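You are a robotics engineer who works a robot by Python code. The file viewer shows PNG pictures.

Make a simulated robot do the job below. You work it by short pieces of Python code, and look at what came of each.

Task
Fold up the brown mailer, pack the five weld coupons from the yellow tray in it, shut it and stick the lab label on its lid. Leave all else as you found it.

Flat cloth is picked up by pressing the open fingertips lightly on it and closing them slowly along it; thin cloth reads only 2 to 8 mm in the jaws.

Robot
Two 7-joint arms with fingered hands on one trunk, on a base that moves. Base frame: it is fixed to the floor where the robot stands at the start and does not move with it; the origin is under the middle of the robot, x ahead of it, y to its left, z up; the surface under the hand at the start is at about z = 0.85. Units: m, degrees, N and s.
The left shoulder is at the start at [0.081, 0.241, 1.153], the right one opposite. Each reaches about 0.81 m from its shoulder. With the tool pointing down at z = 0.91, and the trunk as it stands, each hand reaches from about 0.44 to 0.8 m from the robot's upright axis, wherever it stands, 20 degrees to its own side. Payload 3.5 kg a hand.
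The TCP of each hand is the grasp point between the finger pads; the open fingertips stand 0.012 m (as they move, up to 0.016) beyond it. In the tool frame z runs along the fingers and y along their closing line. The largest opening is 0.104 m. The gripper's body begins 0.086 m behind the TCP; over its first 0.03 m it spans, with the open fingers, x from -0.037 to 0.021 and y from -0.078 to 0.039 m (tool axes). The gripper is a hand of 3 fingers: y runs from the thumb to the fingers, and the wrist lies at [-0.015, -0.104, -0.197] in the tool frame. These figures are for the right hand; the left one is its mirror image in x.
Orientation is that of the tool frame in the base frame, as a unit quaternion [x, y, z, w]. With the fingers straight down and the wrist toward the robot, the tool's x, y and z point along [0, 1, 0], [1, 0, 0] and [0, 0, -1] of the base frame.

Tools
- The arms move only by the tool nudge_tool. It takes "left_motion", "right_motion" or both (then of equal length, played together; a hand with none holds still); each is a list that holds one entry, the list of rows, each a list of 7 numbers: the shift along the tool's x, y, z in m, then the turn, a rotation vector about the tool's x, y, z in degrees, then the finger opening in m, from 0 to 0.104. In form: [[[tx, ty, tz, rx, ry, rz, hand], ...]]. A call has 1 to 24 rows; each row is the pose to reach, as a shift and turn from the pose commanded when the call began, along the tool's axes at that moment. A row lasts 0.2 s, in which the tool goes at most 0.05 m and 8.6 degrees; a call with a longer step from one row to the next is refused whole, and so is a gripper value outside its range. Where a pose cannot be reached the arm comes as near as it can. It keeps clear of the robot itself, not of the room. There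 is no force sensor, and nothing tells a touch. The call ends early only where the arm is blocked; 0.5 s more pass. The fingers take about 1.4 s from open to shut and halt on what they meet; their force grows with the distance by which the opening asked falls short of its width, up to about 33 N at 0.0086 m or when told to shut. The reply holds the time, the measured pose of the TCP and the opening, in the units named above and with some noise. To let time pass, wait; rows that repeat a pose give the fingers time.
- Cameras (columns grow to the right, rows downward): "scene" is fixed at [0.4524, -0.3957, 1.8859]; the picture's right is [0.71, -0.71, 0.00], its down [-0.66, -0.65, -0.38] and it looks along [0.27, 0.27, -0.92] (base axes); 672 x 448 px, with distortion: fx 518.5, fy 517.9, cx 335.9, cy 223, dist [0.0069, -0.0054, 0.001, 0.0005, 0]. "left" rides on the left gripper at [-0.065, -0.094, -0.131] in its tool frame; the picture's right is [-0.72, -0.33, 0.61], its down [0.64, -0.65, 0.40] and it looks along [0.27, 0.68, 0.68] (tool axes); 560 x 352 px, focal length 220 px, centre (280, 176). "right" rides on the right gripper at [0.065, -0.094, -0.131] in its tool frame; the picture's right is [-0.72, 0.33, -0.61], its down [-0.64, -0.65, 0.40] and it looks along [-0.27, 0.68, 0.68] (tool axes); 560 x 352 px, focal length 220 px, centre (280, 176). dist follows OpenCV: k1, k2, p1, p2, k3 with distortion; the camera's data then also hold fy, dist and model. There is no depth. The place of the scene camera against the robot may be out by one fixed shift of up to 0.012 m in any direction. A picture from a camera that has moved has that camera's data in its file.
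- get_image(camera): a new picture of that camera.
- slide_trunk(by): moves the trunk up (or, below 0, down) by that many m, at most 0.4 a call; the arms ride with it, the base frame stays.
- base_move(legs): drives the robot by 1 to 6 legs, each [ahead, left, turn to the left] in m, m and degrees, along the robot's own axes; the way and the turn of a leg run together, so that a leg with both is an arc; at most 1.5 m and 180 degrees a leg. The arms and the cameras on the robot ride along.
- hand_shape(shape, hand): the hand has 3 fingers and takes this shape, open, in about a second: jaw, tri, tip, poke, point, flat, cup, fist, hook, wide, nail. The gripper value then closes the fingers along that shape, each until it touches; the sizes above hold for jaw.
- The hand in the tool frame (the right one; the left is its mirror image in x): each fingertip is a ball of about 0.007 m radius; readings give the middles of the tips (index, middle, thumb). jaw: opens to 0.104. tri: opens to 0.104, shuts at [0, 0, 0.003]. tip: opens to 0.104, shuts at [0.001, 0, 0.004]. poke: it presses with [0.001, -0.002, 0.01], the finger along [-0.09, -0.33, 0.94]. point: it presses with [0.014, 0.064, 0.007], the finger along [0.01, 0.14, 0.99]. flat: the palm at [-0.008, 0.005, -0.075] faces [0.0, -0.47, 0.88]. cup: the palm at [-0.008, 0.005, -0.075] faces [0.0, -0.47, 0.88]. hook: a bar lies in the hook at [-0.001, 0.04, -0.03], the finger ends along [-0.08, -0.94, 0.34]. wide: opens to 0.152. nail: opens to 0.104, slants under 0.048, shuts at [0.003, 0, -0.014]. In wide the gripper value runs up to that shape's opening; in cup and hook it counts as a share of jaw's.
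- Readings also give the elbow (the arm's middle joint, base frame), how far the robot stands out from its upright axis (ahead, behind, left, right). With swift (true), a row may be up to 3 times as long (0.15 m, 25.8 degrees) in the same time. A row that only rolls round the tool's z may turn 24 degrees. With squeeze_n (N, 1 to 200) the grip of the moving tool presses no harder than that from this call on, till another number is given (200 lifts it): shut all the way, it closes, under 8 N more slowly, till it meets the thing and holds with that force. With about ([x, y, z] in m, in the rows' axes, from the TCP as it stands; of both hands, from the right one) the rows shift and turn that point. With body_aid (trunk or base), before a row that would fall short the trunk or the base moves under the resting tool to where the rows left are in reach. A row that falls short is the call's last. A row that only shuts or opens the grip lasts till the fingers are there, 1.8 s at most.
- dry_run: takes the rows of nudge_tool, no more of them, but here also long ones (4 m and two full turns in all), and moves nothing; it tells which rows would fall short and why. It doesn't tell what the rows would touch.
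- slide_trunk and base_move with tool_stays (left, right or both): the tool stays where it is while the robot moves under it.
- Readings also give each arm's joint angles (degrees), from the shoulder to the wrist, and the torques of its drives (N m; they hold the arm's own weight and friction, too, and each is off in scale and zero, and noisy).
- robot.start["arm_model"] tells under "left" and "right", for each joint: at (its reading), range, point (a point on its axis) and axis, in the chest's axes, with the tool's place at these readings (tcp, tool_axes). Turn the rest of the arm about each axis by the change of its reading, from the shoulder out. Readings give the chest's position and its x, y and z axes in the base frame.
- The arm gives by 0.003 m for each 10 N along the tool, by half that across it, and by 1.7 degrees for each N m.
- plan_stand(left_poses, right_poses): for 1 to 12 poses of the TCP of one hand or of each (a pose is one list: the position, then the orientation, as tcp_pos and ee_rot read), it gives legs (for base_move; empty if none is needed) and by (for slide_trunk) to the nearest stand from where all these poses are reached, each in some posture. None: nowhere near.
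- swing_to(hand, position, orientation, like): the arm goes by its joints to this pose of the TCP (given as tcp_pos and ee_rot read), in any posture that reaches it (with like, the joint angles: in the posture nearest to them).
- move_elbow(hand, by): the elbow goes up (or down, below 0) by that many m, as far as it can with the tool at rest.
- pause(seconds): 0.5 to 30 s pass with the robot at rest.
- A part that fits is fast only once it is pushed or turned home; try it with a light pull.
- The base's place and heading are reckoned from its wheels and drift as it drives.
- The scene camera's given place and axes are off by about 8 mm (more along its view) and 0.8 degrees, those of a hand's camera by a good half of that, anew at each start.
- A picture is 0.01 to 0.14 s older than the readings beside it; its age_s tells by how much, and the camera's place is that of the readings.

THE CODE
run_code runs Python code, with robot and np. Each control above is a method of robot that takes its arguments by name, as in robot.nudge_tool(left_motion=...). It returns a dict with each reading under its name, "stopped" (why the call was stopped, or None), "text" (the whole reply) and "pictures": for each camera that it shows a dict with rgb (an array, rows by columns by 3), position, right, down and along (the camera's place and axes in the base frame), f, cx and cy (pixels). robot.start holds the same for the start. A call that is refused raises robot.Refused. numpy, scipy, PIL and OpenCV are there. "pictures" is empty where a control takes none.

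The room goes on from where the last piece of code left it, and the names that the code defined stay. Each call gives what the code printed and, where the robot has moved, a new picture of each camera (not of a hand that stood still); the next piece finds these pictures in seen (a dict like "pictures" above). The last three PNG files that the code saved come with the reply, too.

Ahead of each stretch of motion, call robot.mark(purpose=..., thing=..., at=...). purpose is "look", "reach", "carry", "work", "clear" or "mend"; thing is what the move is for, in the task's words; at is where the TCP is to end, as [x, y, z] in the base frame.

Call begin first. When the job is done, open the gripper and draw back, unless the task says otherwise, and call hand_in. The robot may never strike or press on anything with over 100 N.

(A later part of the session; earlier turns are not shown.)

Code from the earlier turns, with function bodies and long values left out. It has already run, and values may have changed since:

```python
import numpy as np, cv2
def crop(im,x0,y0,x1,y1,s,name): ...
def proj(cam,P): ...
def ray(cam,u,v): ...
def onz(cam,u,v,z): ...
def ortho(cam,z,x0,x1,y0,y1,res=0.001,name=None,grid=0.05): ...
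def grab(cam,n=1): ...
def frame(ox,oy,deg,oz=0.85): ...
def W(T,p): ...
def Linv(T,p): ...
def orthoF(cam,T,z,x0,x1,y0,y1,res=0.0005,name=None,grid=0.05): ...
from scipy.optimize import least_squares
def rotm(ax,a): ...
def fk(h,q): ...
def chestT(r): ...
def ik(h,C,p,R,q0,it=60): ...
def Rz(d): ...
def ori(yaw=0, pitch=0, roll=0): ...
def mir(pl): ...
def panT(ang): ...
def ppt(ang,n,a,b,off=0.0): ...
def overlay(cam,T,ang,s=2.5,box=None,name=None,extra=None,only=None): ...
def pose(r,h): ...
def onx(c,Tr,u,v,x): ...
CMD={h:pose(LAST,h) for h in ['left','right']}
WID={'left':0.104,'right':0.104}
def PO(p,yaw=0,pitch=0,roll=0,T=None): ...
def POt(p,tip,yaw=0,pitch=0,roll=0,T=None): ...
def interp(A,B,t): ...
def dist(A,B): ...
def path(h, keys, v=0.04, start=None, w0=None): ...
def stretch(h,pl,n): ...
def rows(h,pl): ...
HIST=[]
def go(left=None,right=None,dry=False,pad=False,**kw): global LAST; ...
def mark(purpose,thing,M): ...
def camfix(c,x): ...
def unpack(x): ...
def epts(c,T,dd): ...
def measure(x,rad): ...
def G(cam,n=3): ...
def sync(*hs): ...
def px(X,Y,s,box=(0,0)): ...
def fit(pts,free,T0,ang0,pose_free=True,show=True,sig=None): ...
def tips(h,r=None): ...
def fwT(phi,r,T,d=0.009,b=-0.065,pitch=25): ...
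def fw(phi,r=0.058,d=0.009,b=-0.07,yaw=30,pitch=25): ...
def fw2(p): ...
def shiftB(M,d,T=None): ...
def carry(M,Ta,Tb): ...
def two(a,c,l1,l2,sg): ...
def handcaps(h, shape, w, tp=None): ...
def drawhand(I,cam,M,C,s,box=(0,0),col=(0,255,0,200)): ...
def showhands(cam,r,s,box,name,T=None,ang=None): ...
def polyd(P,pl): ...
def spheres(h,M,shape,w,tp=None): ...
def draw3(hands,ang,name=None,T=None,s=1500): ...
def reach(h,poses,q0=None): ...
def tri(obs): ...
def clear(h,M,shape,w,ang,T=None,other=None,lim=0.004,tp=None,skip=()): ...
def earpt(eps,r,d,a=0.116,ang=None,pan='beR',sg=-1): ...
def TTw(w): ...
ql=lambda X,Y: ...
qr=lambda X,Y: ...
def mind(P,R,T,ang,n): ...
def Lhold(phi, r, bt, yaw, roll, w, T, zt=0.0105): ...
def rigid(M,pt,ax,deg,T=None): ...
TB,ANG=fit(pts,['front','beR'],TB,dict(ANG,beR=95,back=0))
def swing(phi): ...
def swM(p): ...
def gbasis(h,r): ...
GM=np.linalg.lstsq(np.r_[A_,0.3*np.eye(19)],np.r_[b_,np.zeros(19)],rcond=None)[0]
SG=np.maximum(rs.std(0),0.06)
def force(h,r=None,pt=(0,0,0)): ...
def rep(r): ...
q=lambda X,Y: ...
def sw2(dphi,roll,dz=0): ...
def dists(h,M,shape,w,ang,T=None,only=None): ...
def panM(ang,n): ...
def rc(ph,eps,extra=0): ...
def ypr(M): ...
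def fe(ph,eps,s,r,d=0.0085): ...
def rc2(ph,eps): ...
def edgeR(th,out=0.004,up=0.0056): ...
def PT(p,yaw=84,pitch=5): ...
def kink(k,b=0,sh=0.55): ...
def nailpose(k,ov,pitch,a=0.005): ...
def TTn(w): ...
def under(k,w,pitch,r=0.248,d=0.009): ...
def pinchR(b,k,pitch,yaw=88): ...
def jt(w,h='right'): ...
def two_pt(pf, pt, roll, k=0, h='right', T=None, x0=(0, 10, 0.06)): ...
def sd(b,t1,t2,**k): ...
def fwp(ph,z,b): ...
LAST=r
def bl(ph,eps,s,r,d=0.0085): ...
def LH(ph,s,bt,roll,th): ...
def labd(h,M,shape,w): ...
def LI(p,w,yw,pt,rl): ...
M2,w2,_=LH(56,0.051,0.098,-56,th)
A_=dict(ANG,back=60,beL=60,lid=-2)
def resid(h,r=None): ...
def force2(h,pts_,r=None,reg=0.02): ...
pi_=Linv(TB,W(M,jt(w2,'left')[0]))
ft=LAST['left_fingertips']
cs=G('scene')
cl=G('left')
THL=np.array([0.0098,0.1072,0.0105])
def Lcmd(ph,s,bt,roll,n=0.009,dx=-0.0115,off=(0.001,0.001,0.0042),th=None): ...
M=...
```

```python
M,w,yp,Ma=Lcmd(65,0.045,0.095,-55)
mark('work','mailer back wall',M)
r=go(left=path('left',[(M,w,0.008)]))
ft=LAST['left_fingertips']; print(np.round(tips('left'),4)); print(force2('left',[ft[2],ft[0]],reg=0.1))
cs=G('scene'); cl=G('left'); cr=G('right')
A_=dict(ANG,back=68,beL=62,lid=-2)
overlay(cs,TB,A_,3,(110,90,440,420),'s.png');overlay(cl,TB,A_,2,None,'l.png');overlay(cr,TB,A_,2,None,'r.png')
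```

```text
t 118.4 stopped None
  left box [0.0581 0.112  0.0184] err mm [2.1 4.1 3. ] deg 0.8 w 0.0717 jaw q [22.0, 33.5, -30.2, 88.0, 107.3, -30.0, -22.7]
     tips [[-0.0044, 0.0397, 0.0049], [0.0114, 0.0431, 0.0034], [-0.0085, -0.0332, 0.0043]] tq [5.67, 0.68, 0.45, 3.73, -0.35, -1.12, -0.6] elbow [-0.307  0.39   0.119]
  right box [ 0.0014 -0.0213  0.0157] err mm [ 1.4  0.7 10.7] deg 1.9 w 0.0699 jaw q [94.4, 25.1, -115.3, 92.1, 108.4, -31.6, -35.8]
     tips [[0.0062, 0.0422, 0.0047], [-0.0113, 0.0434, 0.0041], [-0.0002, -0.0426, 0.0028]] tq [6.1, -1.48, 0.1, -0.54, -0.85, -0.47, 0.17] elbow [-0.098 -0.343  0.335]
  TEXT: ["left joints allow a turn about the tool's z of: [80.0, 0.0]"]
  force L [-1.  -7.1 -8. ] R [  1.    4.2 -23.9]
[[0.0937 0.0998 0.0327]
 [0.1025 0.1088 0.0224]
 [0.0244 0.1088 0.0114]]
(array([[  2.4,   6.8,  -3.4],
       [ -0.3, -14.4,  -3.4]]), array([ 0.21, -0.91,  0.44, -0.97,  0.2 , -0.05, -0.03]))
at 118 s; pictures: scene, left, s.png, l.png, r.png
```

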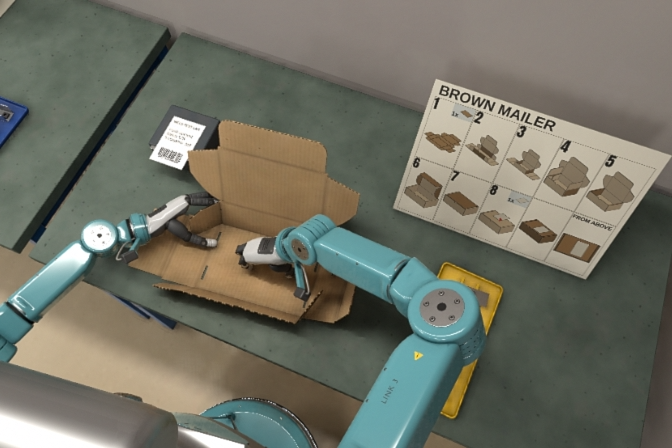

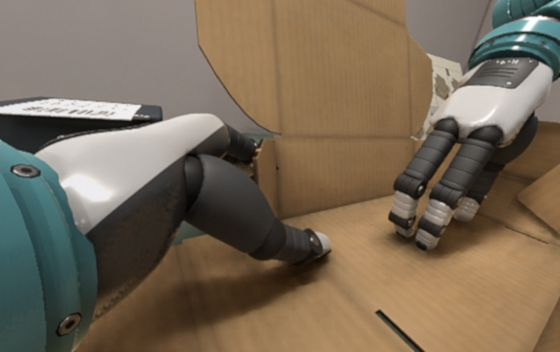

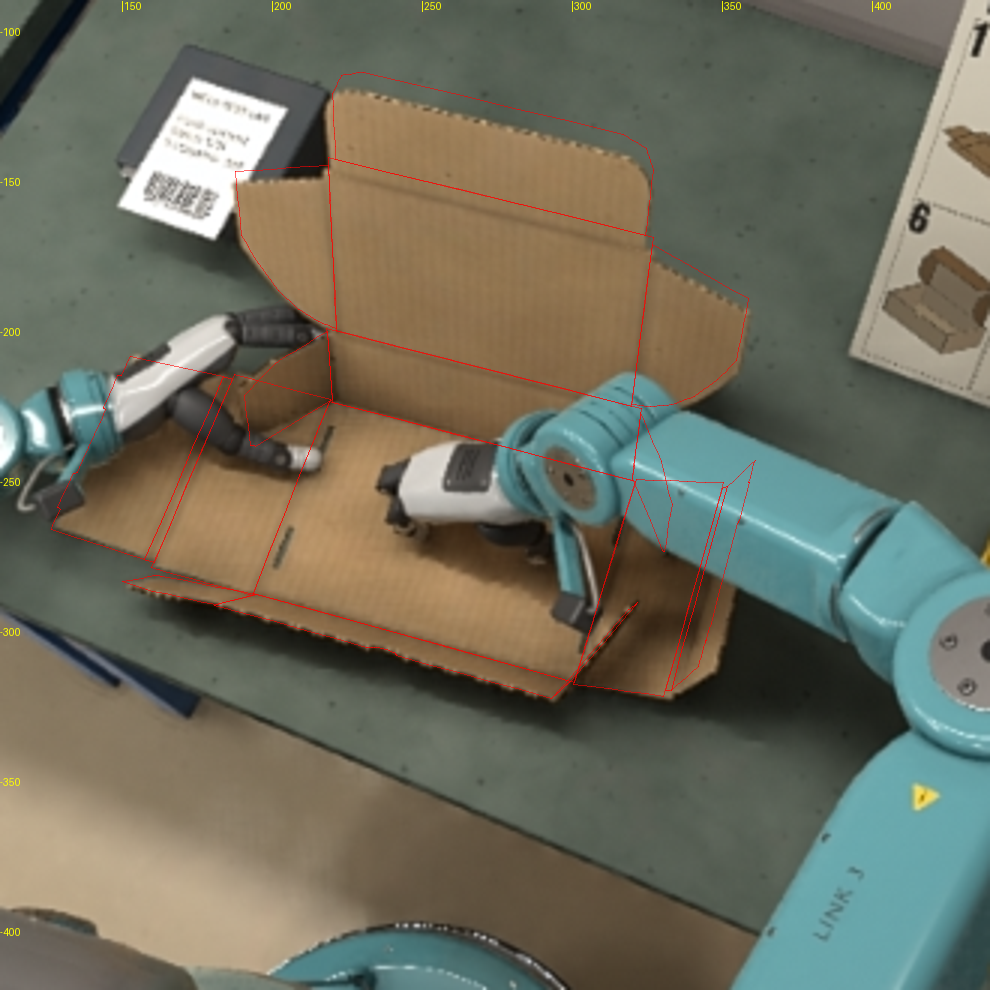

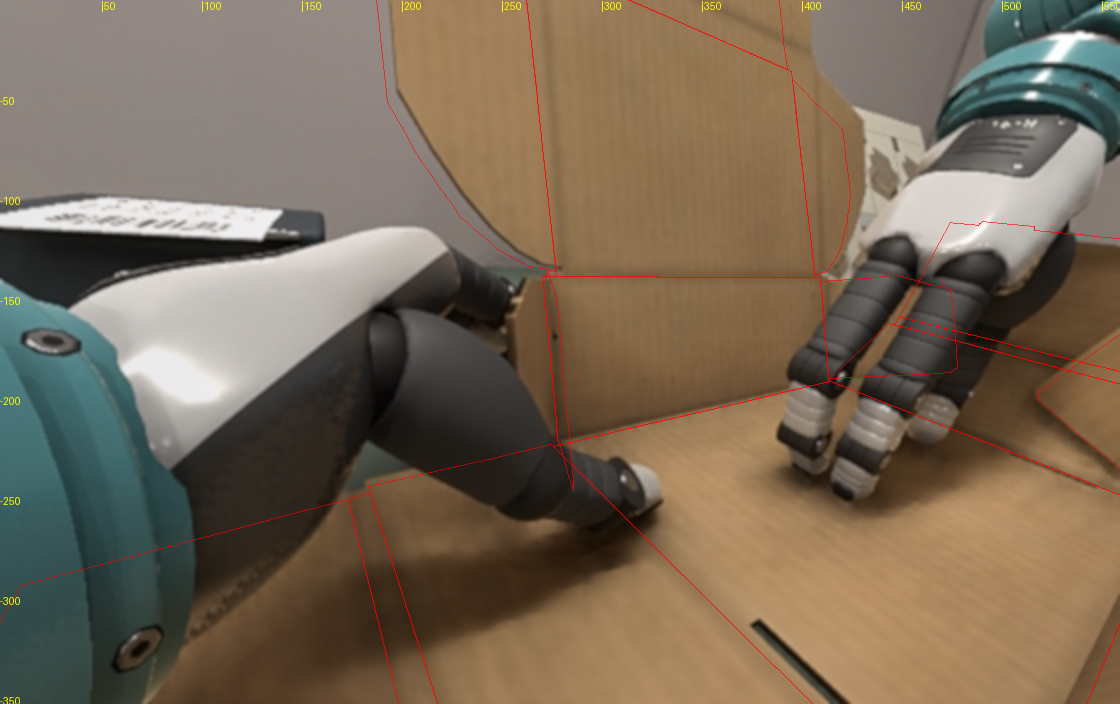

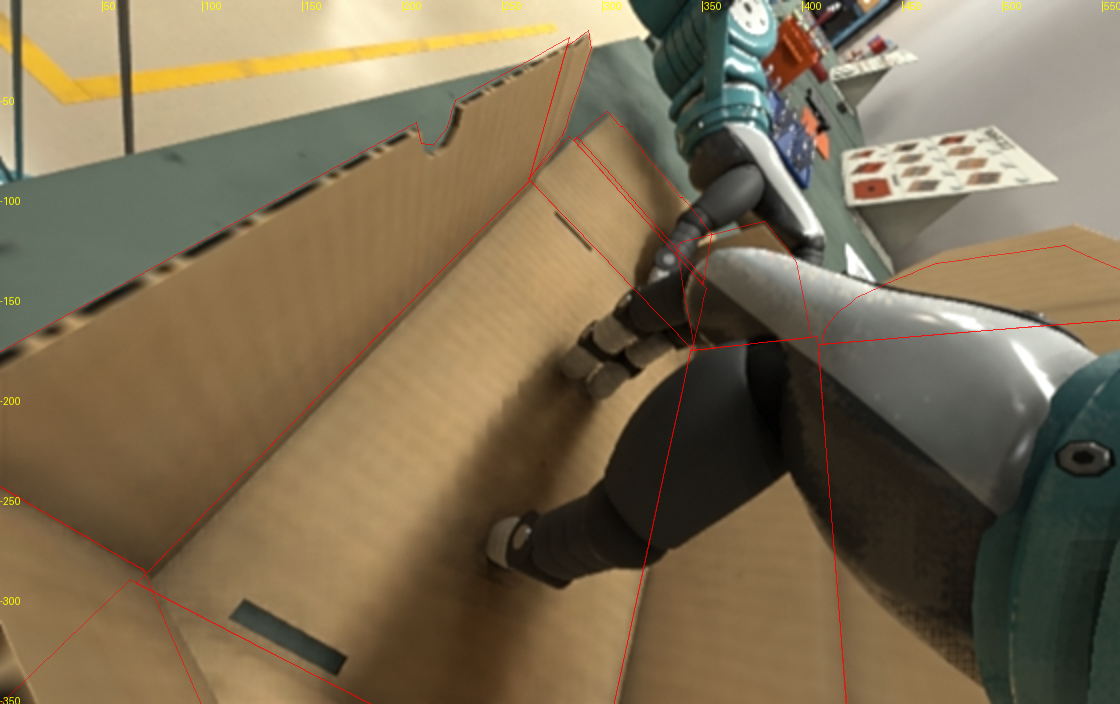

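```python
wK=WID['left']; print(wK)
M,w,yp,Ma=Lcmd(65,0.046,0.1005,-55,dx=-0.014,off=(0.001,0.001,0.0055),th=np.array([0.0105,0.1075,0.0105])); print(w,yp)
mark('work','mailer back wall',M)
r=go(left=path('left',[(M,wK,0.004)]))
ft=LAST['left_fingertips']; print(np.round(tips('left'),4)); print(force2('left',[ft[2],ft[0]],reg=0.1))
cs=G('scene'); cl=G('left'); cr=G('right')
A_=dict(ANG,back=65,beL=58,lid=-2)
overlay(cs,TB,A_,3,(110,90,440,420),'s.png');overlay(cl,TB,A_,2,None,'l.png')
```

```text
0.08604600357593802
0.08532426868056046 [-7.5 21.9]
t 119.3 stopped None
  left box [0.0611 0.1129 0.0187] err mm [4.2 1.4 5.1] deg 0.8 w 0.068 jaw q [20.1, 33.0, -29.1, 89.3, 107.0, -27.6, -24.0]
     tips [[-0.005, 0.0452, 0.0037], [0.0114, 0.045, 0.0041], [-0.0092, -0.0335, 0.0032]] tq [2.0, 3.73, 0.03, 1.63, -1.12, -1.05, -0.77] elbow [-0.312  0.391  0.114]
  right box [ 0.0016 -0.0215  0.0153] err mm [ 1.6  0.5 10.3] deg 1.9 w 0.0689 jaw q [94.4, 25.0, -115.3, 92.1, 108.2, -31.4, -35.6]
     tips [[0.0062, 0.0422, 0.0047], [-0.0113, 0.0434, 0.0041], [-0.0002, -0.0426, 0.0028]] tq [6.96, -1.29, -0.17, -0.53, -0.84, -0.72, 0.15] elbow [-0.098 -0.343  0.335]
  TEXT: ["left joints allow a turn about the tool's z of: [80.0, 0.0]"]
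  force L [ -2.   -2.5 -12.4] R [  0.6   2.5 -22.6]
[[0.1014 0.1021 0.037 ]
 [0.1073 0.1105 0.0242]
 [0.0271 0.1091 0.0118]]
(array([[ 0.6,  2.5, -8.4],
       [-2. , -5. , -2.7]]), array([-0.21, -0.62,  0.33, -0.46,  0.11, -0.02, -0.02]))
at 119 s; pictures: scene, left, s.png, l.png
```

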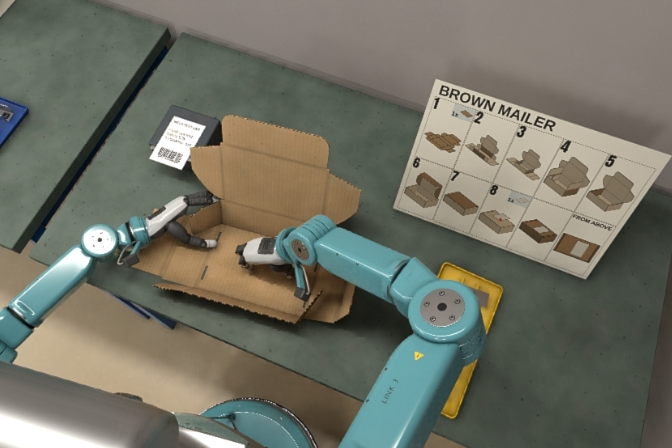

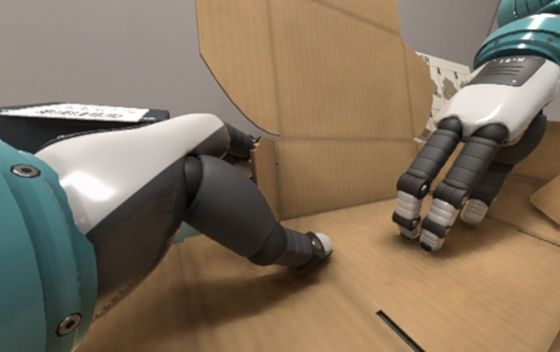

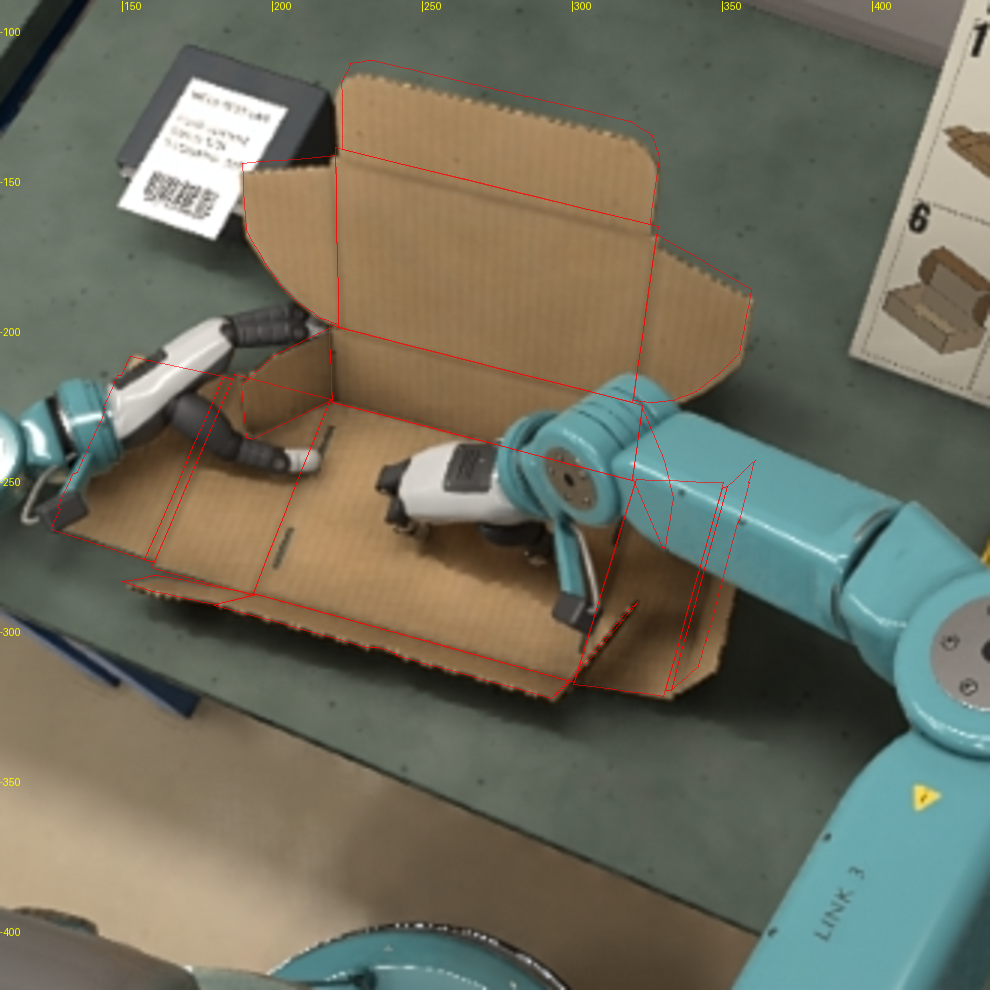

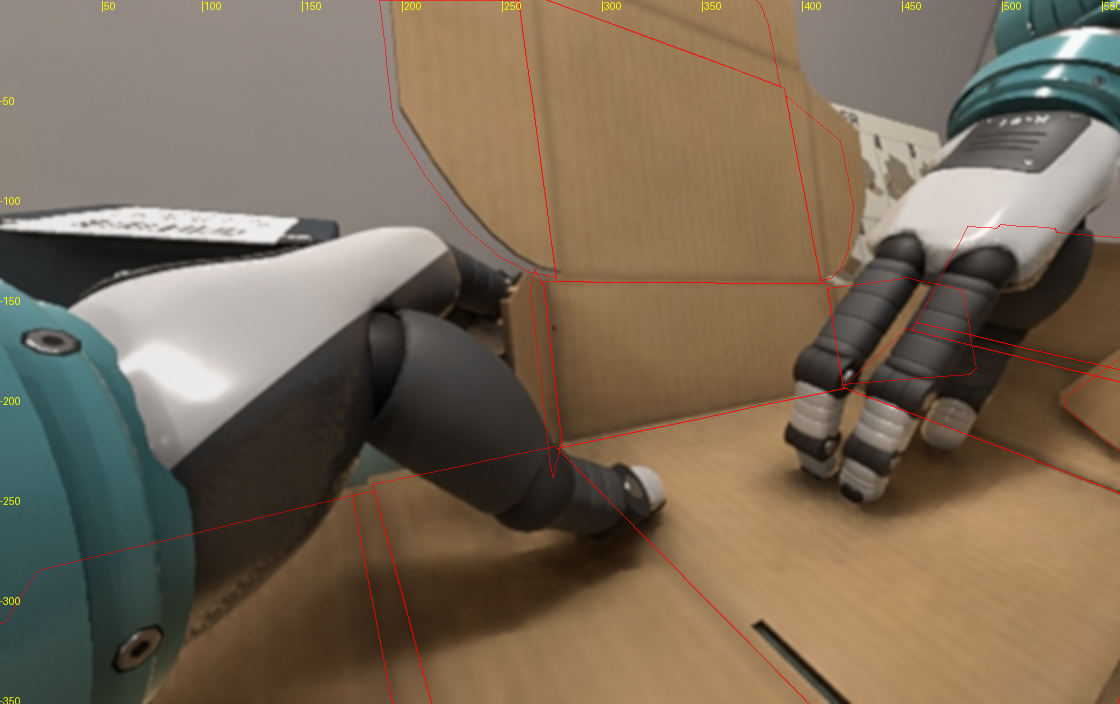

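```python
ANG.update(back=67,beL=50,beR=58,outR=25,stR=25,inR=20,lid=-2)
PC=np.array([-0.002,0,0.003])
def earpose(h,ph,eps,roll0,s=0.043,r=0.05,rot=1.0):
    pn,sg=('beR',-1) if h=='right' else ('beL',1)
    A0=dict(ANG,back=91,**{pn:90}); pc=PC*[-sg,1,1]
    Mf=POt(ppt(A0,pn,0.074+s,sg*(0.112+r),0),pc,-sg*90,0,sg*roll0)
    def car(e): return panM(dict(ANG,back=ph,**{pn:e}),pn)@np.linalg.inv(panM(A0,pn))@Mf
    Ma=car(eps); Mb=car(90+rot*(eps-90)); Mb[:3,3]+=W(Ma,pc)-W(Mb,pc); return Mb
Rp0=earpose('right',67,92,20); Rp1=earpose('right',91,92,20)
print(ypr(Rp0),np.round(Linv(TB,Rp0[:3,3]),3),ypr(Rp1),np.round(Linv(TB,Rp1[:3,3]),3))
Rd=shiftB(Rp0,[0.002,-0.026,0]); Ru=shiftB(Rd,[-0.008,0,0.044])
K=[(shiftB(CMD['right'],[0,-0.01,0.05]),0.06,0.03),(shiftB(Ru,[-0.012,0.045,0.003]),0.045,0.04),(Ru,0.04,0.03),(Rd,0.04,0.018),(shiftB(Rp0,[0,-0.006,0]),0.016,0.008),(Rp0,0.0,0.004)]
pr=path('right',K); print(len(pr))
for M,w in pr: print(np.round(Linv(TB,M[:3,3]),3),round(w,3),clear('right',M,'jaw',w,ANG,lim=0.004,skip=('table',)))
print(clear('right',Rp0,'jaw',0.0,dict(ANG,beR=92),lim=0.01),'|',clear('right',Rp1,'jaw',0.0,dict(ANG,beR=92,back=91),lim=0.01))
print(reach('right',[m for m,w in pr]+[Rp1]))
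go(right=pr,dry=True)
```

```text
[88. -1.  4.] [ 0.043 -0.11   0.063] [ 88.   0. -20.] [ 0.02  -0.11   0.046]
15
[-0.    -0.027  0.03 ] 0.065 
[-0.    -0.032  0.055] 0.06 
[ 0.008 -0.052  0.073] 0.055 
[ 0.017 -0.071  0.092] 0.05 
[ 0.025 -0.091  0.11 ] 0.045 
[ 0.031 -0.114  0.109] 0.042 
[ 0.037 -0.136  0.107] 0.04 
[ 0.04  -0.136  0.093] 0.04 
[ 0.042 -0.136  0.078] 0.04 
[ 0.045 -0.136  0.063] 0.04 
[ 0.044 -0.129  0.063] 0.032 thumb1|beR:-2 thumb2|beR:-0
[ 0.044 -0.123  0.063] 0.024 thumb1|beR:-8 thumb2|beR:-6
[ 0.043 -0.116  0.063] 0.016 thumb2|beR:-2 thumb1|beR:0
[ 0.043 -0.113  0.063] 0.008 thumb2|beR:3
[ 0.043 -0.11   0.063] 0.0 
thumb1|beR:-2 middle1|beR:-1 index1|beR:-1 index2|beR:2 middle2|beR:2 thumb2|beR:4 | thumb1|beR:-2 middle1|beR:-1 index1|beR:-1 index2|beR:2 middle2|beR:2 thumb2|beR:4
[47, 48, 49, 50, 48, 46, 44, 44, 45, 45, 45, 45, 45, 45, 45, 32]
15 rows; every row is in reach
right fingertips at the last pose, as now bent (base frame): [[0.64, -0.086, 0.91], [0.654, -0.077, 0.908], [0.686, -0.157, 0.912]]
at 119 s; pictures: scene
```

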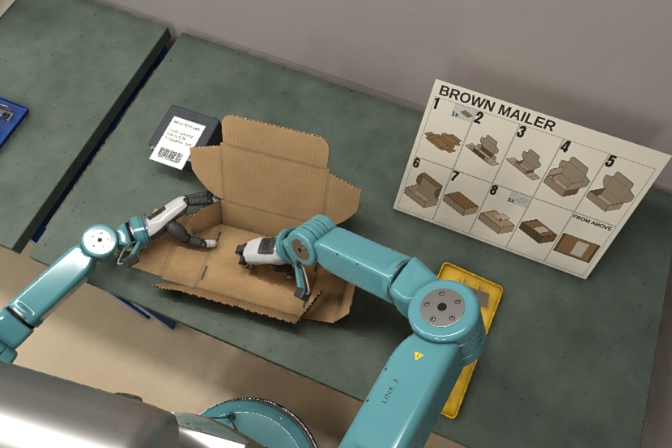

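```python
mark('reach','mailer back right ear',Rp0)
r=go(right=pr[:7])
ft=LAST['left_fingertips']; print(np.round(tips('left'),4)); print(force2('left',[ft[2],ft[0]],reg=0.1))
cs=G('scene'); cl=G('left'); cr=G('right')
overlay(cs,TB,ANG,3,(110,90,440,420),'s.png');overlay(cl,TB,ANG,2,None,'l.png');overlay(cr,TB,ANG,2,None,'r.png')
```

```text
t 121.8 stopped None
  left box [0.0598 0.1141 0.0169] err mm [3.  2.6 3.3] deg 0.4 w 0.0649 jaw q [20.1, 33.0, -28.9, 89.4, 107.1, -27.8, -24.4]
     tips [[-0.0061, 0.044, 0.0044], [0.0114, 0.0422, 0.0041], [-0.0095, -0.0352, 0.0028]] tq [2.8, 4.16, 0.81, 1.61, -1.13, -0.8, -0.82] elbow [-0.314  0.389  0.111]
  right box [ 0.0386 -0.1373  0.1054] err mm [ 1.5 -1.1 -2.1] deg 0.1 w 0.0404 jaw q [100.2, 42.3, -106.0, 89.9, 124.6, -53.4, -52.7]
     tips [[0.0061, 0.0276, 0.0038], [-0.0111, 0.0263, 0.0044], [-0.0003, -0.0284, 0.0029]] tq [17.39, 0.17, 6.31, 0.28, 0.11, 0.32, 0.35] elbow [-0.138 -0.423  0.368]
  TEXT: ["right joints allow a turn about the tool's z of: [30.0, -130.0]"]
  force L [ -1.4  -1.3 -11.8] R [ 0.2 -0.7 -0.3]
[[0.0986 0.1021 0.0354]
 [0.1034 0.1118 0.0216]
 [0.0241 0.1108 0.0097]]
(array([[ 1.4,  4.6, -8.2],
       [-1.8, -5.9, -2.2]]), array([-0.13, -0.63,  0.34, -0.48,  0.11, -0.02, -0.02]))
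at 122 s; pictures: scene, right, s.png, l.png, r.png
```

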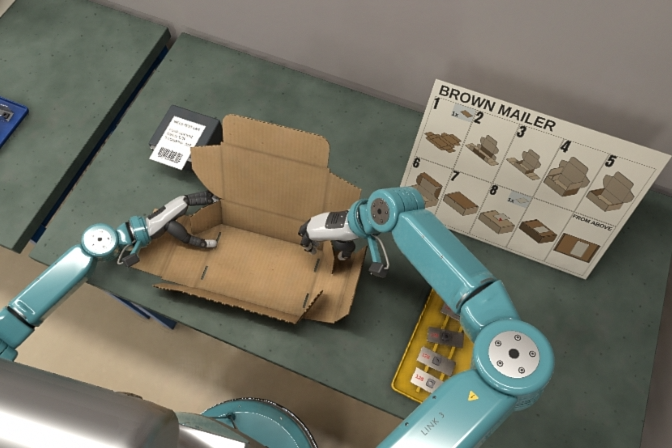

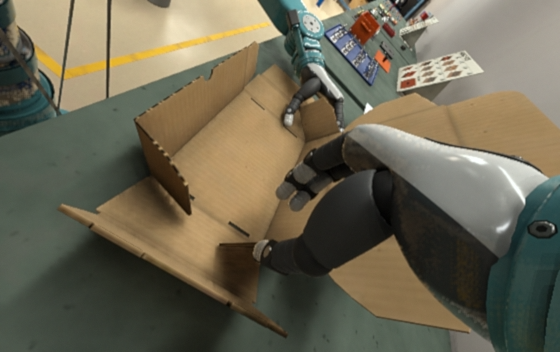

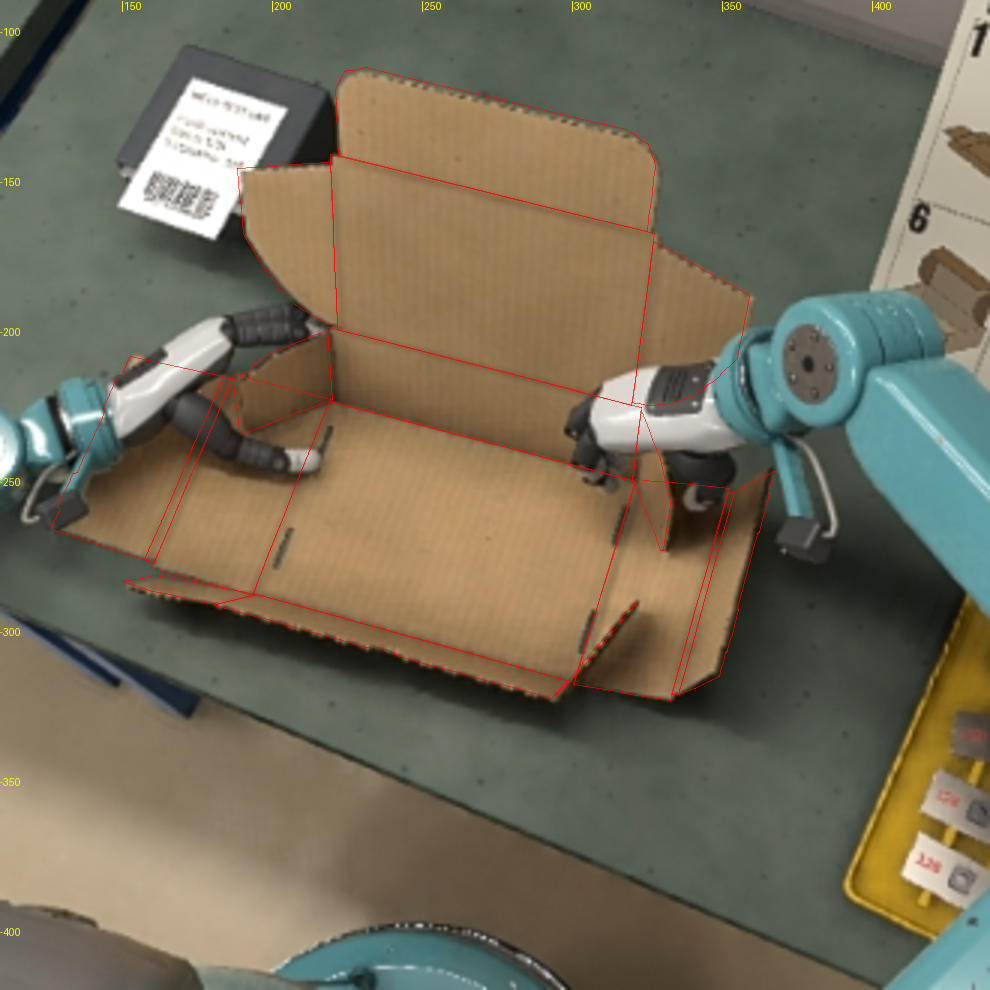

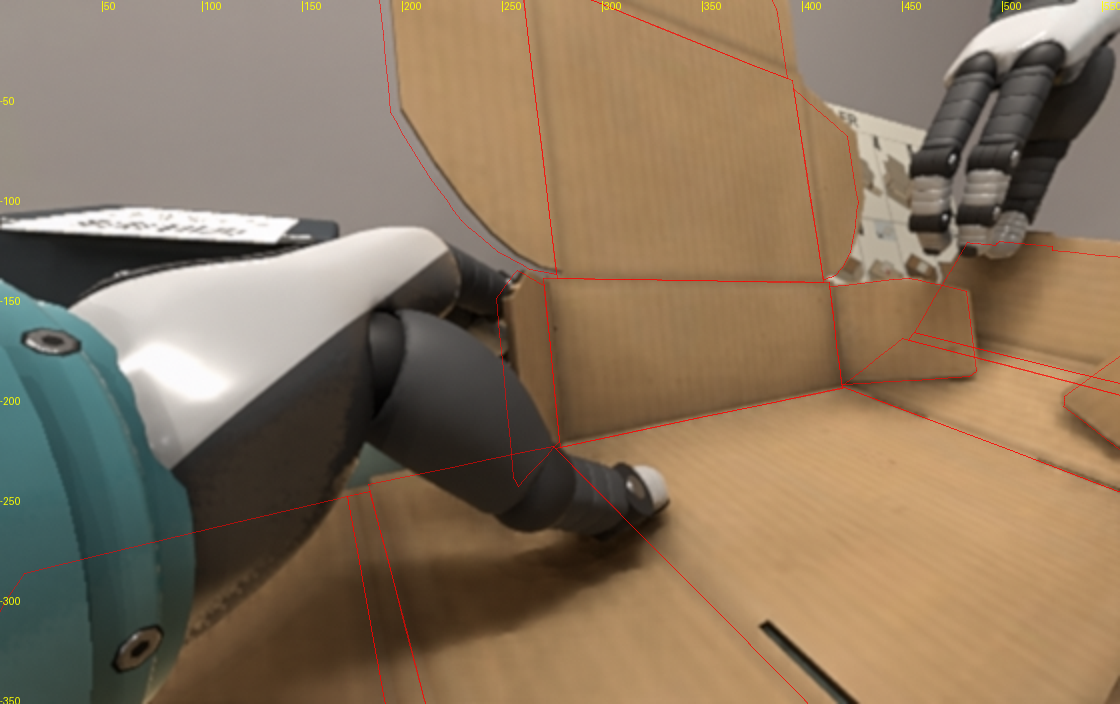

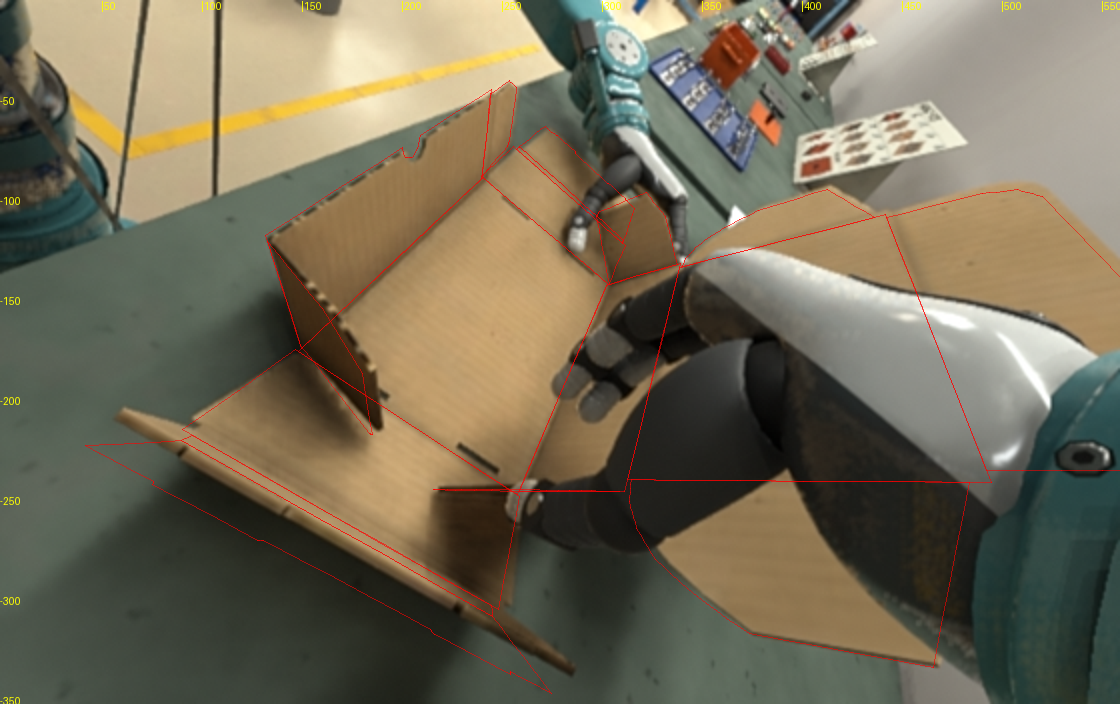

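```python
ANG.update(stR=27,inR=22,beL=53)
r=go(right=pr[7:]+[pr[-1]])
print(np.round(tips('right'),4))
cs=G('scene'); cl=G('left'); cr=G('right')
ANG.update(beR=92,outR=32)
overlay(cs,TB,ANG,3,(110,90,440,420),'s.png');overlay(cl,TB,ANG,2,None,'l.png');overlay(cr,TB,ANG,2,None,'r.png')
```

```text
t 124.0 stopped None
  left box [0.0598 0.1141 0.0169] err mm [3.  2.6 3.3] deg 0.3 w 0.0647 jaw q [20.1, 33.1, -28.9, 89.6, 107.0, -27.7, -24.2]
     tips [[-0.0061, 0.044, 0.0044], [0.0114, 0.0422, 0.0041], [-0.0095, -0.0352, 0.0028]] tq [2.95, 4.22, 0.83, 1.55, -1.1, -0.86, -0.81] elbow [-0.318  0.388  0.111]
  right box [ 0.0446 -0.1101  0.0628] err mm [ 1.6  0.1 -0.7] deg 0.1 w 0.0053 jaw q [95.6, 36.6, -107.3, 85.4, 123.5, -48.7, -53.6]
     tips [[0.0059, 0.003, 0.0035], [-0.011, 0.0044, 0.0039], [0.0005, -0.0142, 0.0029]] tq [17.3, 0.51, 6.26, 0.46, 0.21, 0.43, 0.23] elbow [-0.122 -0.397  0.349]
  TEXT: ["right joints allow a turn about the tool's z of: [20.0, -120.0]"]
  force L [ -1.9  -1.  -11.6] R [ 0.7 -0.2 -1. ]
[[ 0.0385 -0.1069  0.0597]
 [ 0.0554 -0.1061  0.058 ]
 [ 0.0434 -0.1243  0.0601]]
at 124 s; pictures: scene, right, s.png, l.png, r.png
```

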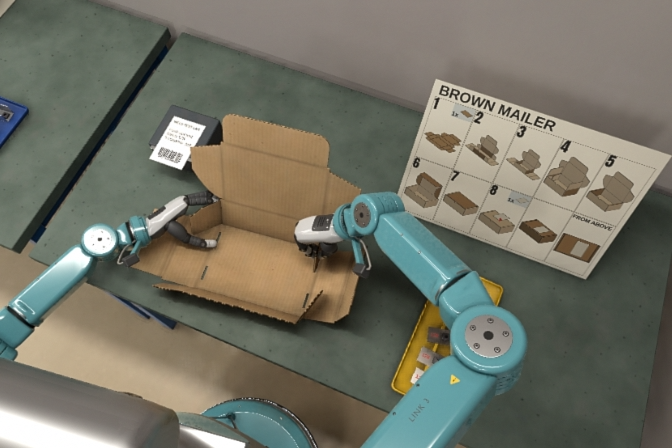

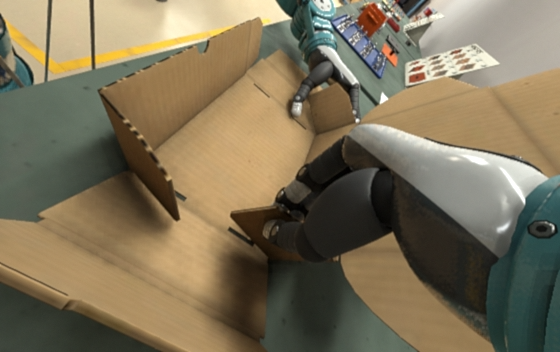

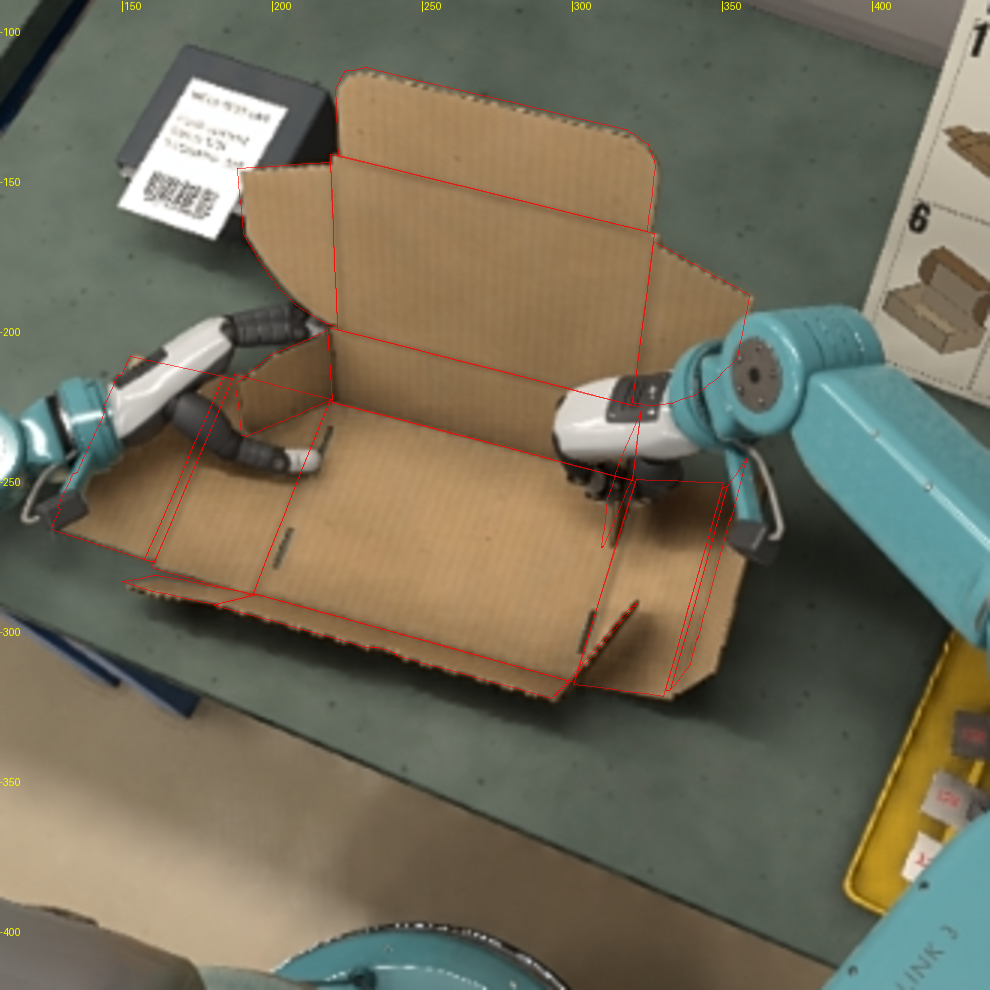

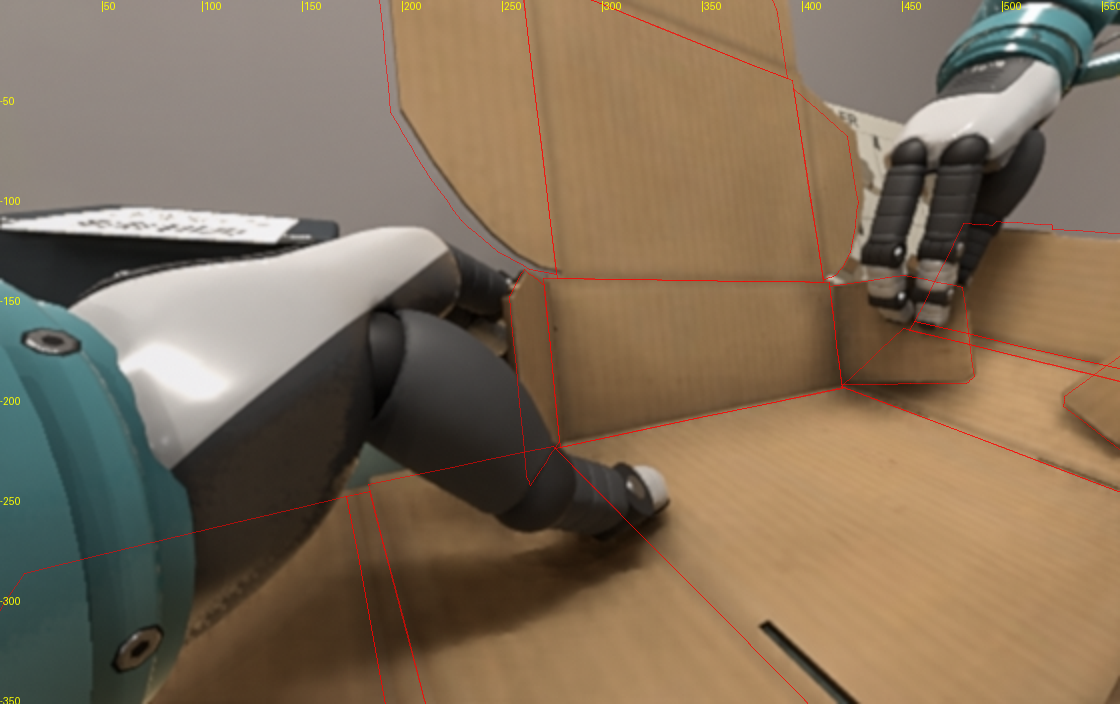

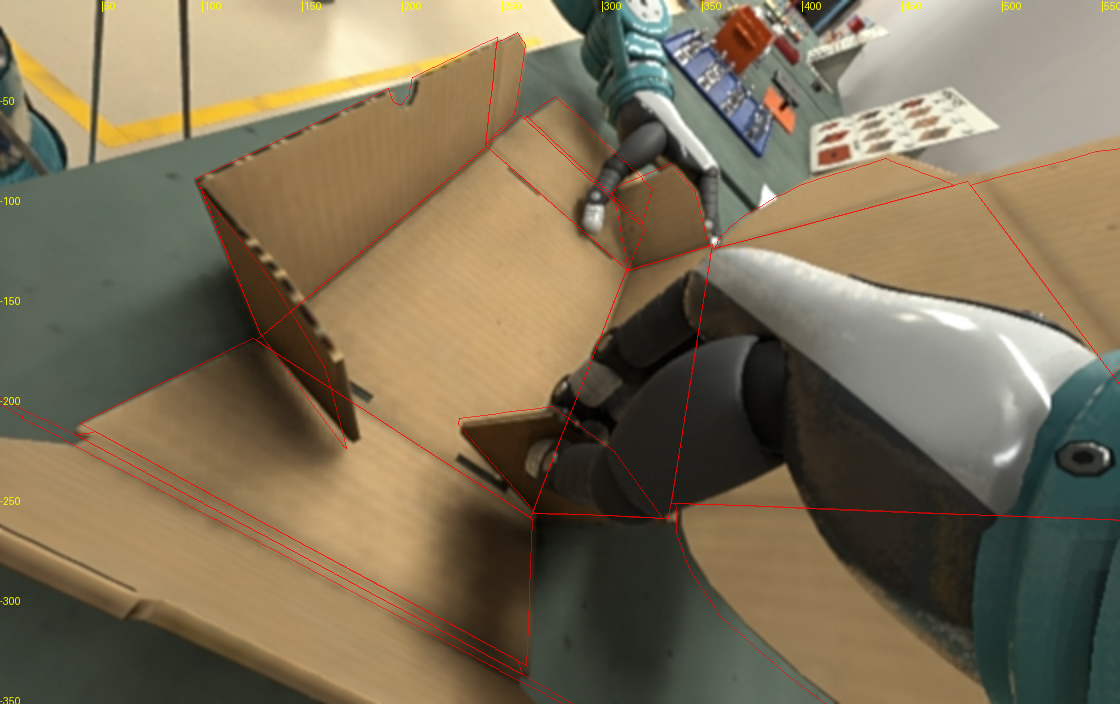

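```python
ANG.update(outR=25,beR=86)
MR0=CMD['right'].copy(); AR0=dict(ANG)
def rcar(ph,eps): return panM(dict(AR0,back=ph,beR=eps),'beR')@np.linalg.inv(panM(AR0,'beR'))@MR0
KR=[(67.5,86),(69,87),(70,87),(71,88),(74,89),(78,90),(82,92),(85,93),(88,94),(91,94)]
pr=[(rcar(*k),0.0) for k in KR]; pr+=[(shiftB(pr[-1][0],[0,0,-0.003]),0.0),(shiftB(pr[-1][0],[0,0,-0.006]),0.0)]
Lp=earpose('left',91,90,20); Lh=shiftB(Lp,[-0.014,0.03,0.042]); print(ypr(Lp),np.round(Linv(TB,Lh[:3,3]),3))
C=CMD['left']
L1=shiftB(C,[0.003,0.004,0.014]); L2=shiftB(C,[0.0,0.052,0.038]); L3=interp(L2,Lh,0.4); L3[:3,3]=W(TB,[0.02,0.178,0.085])
pl=path('left',[(L1,0.1,0.02),(L2,0.1,0.02),(L3,0.06,0.04),(Lh,0.04,0.04)]); print(len(pl),len(pr))
n=max(len(pl),len(pr)); phs=[k[0] for k in KR]+[91]*20
for i,(M,w) in enumerate(pl): print(i,phs[i],np.round(Linv(TB,M[:3,3]),3),'lab',labd('left',M,'jaw',w),clear('left',M,'jaw',w,dict(ANG,back=phs[i]),lim=0.006,skip=('LABEL',)))
print(reach('left',[m for m,w in pl]+[Lp]),reach('right',[m for m,w in pr]))
go(left=pl,right=pr,dry=True,pad=True)
```

```text
[-90.  -0.  20.] [0.006 0.142 0.088]
17 12
0 67.5 [0.06  0.115 0.028] lab 49 thumb1|outL:-6 thumb1|table:-3 thumb1|base:-2 index2|duL:-1 index3|duL:1 thumb3|beL:2 thumb2|beL:2 thumb2|outL:3 index2|back:3 index2|beL:3 thumb2|table:5
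1 69 [0.059 0.131 0.036] lab 44 index2|duL:0 thumb1|outL:2 index1|duL:4 thumb1|table:5 index1|beL:6 index1|back:6 index3|duL:6
2 70 [0.058 0.147 0.044] lab 36 index2|duL:3 index1|duL:4
3 71 [0.057 0.163 0.052] lab 30 
4 74 [0.049 0.166 0.058] lab 42 index2|duL:2 index1|duL:2
5 78 [0.042 0.169 0.065] lab 55 index2|duL:4 index1|duL:5
6 82 [0.035 0.172 0.072] lab 67 
7 85 [0.027 0.175 0.078] lab 81 
8 88 [0.02  0.178 0.085] lab 94 
9 91 [0.018 0.174 0.085] lab 102 
10 91 [0.017 0.169 0.086] lab 110 
11 91 [0.015 0.164 0.086] lab 117 
12 91 [0.013 0.16  0.086] lab 124 
13 91 [0.011 0.155 0.087] lab 130 
14 91 [0.01  0.151 0.087] lab 130 
15 91 [0.008 0.147 0.087] lab 131 
16 91 [0.006 0.142 0.088] lab 132 
[53, 52, 51, 51, 49, 47, 45, 43, 41, 40, 38, 37, 35, 34, 32, 30, 28, 35] [54, 55, 53, 52, 47, 42, 37, 34, 31, 29, 29, 29]
17 rows; every row is in reach
left fingertips at the last pose, as now bent (base frame): [[0.523, 0.04, 0.931], [0.536, 0.049, 0.937], [0.48, 0.105, 0.931]]
right fingertips at the last pose, as now bent (base frame): [[0.638, -0.124, 0.885], [0.652, -0.117, 0.891], [0.646, -0.134, 0.888]]
at 124 s; pictures: scene
```

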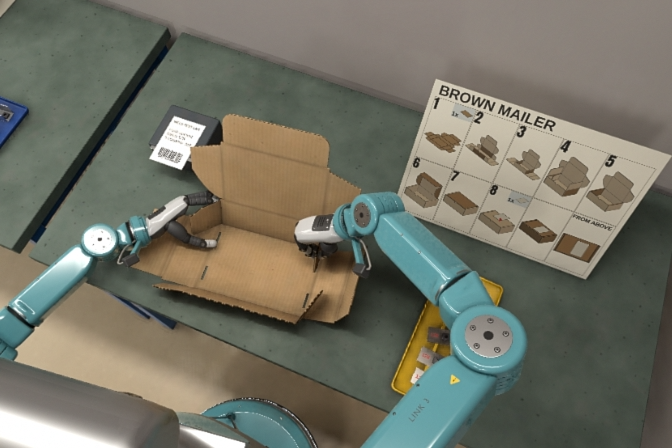

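```python
pi_=Linv(TB,W(C,jt(0.086,'left')[0]))
L1=shiftB(rigid(C,pi_,[0,-1,0],-9),[0.001,0.006,0.003]); L2=shiftB(L1,[-0.004,0.056,0.016]); L3=interp(L2,Lh,0.4); L3[:3,3]=W(TB,[0.012,0.186,0.072])
pl=path('left',[(L1,0.1,0.02),(L2,0.095,0.022),(L3,0.06,0.04),(Lh,0.04,0.04)]); print(len(pl),len(pr))
bad=False
for i,(M,w) in enumerate(pl): print(i,phs[i],np.round(Linv(TB,M[:3,3]),3),'lab',labd('left',M,'jaw',w),clear('left',M,'jaw',w,dict(ANG,back=phs[i]),lim=0.006,skip=('LABEL',)))
```

```text
18 12
0 67.5 [0.056 0.114 0.019] lab 51 thumb1|outL:-9 thumb1|table:-7 thumb1|base:-5 thumb2|outL:-1 thumb3|beL:0 thumb2|beL:1 thumb2|table:2 index2|back:4 index2|beL:4
1 69 [0.055 0.117 0.024] lab 48 thumb1|outL:-1 thumb1|table:2 thumb1|base:2 thumb3|beL:5
2 70 [0.054 0.136 0.029] lab 45 thumb1|outL:5
3 71 [0.052 0.155 0.035] lab 39 
4 74 [0.051 0.173 0.04 ] lab 35 
5 78 [0.043 0.176 0.046] lab 41 
6 82 [0.035 0.178 0.053] lab 49 
7 85 [0.028 0.181 0.059] lab 60 
8 88 [0.02  0.183 0.066] lab 74 
9 91 [0.012 0.186 0.072] lab 89 
10 91 [0.011 0.18  0.074] lab 98 
11 91 [0.011 0.175 0.076] lab 107 
12 91 [0.01  0.17  0.078] lab 116 
13 91 [0.009 0.164 0.08 ] lab 123 
14 91 [0.008 0.158 0.082] lab 130 
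15 91 [0.008 0.153 0.084] lab 132 
16 91 [0.007 0.148 0.086] lab 132 
17 91 [0.006 0.142 0.088] lab 132
at 124 s; pictures: none, as the robot has not moved
```

```python
mark('work','mailer back wall',pr[-1][0])
r=go(left=pl,right=pr,pad=True)
print(np.round(tips('right'),4),np.round(tips('left'),4))
cs=G('scene'); cl=G('left'); cr=G('right')
ANG.update(beR=94,back=91,lid=0)
overlay(cs,TB,ANG,3,(110,90,440,420),'s.png');overlay(cl,TB,ANG,2,None,'l.png');overlay(cr,TB,ANG,2,None,'r.png')
```

```text
t 128.7 stopped None
  left box [0.0071 0.1421 0.0855] err mm [ 0.8  0.1 -2. ] deg 0.2 w 0.0417 jaw q [49.3, 46.6, -47.1, 115.6, 73.2, -66.2, -45.7]
     tips [[-0.006, 0.0271, 0.004], [0.0105, 0.0275, 0.0037], [-0.0001, -0.0277, 0.0032]] tq [10.08, 2.21, 5.48, 2.66, 0.09, 0.46, 0.06] elbow [-0.236  0.439  0.212]
  right box [ 0.0209 -0.1014  0.0425] err mm [-0.2  1.4  3. ] deg 0.2 w 0.0013 jaw q [99.0, 43.6, -118.8, 115.1, 50.8, -27.4, 9.0]
     tips [[0.0046, 0.0017, 0.0035], [-0.0103, 0.0032, 0.002], [0.0001, -0.0094, 0.0003]] tq [10.59, 0.48, 2.81, -0.84, -0.3, -0.54, 0.2] elbow [-0.14  -0.428  0.357]
  TEXT: ["left joints allow a turn about the tool's z of: [210.0, -150.0]", "right joints allow a turn about the tool's z of: [110.0, -10.0]"]
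  force L [-0.7  0.1 -0. ] R [  4.6   0.4 -12.4]
[[ 0.0182 -0.0991  0.0376]
 [ 0.0317 -0.1001  0.0442]
 [ 0.0193 -0.1106  0.0421]] [[0.0029 0.115  0.0796]
 [0.0182 0.1146 0.0855]
 [0.0082 0.1698 0.0825]]
at 129 s; pictures: scene, right, left, s.png, l.png, r.png
```

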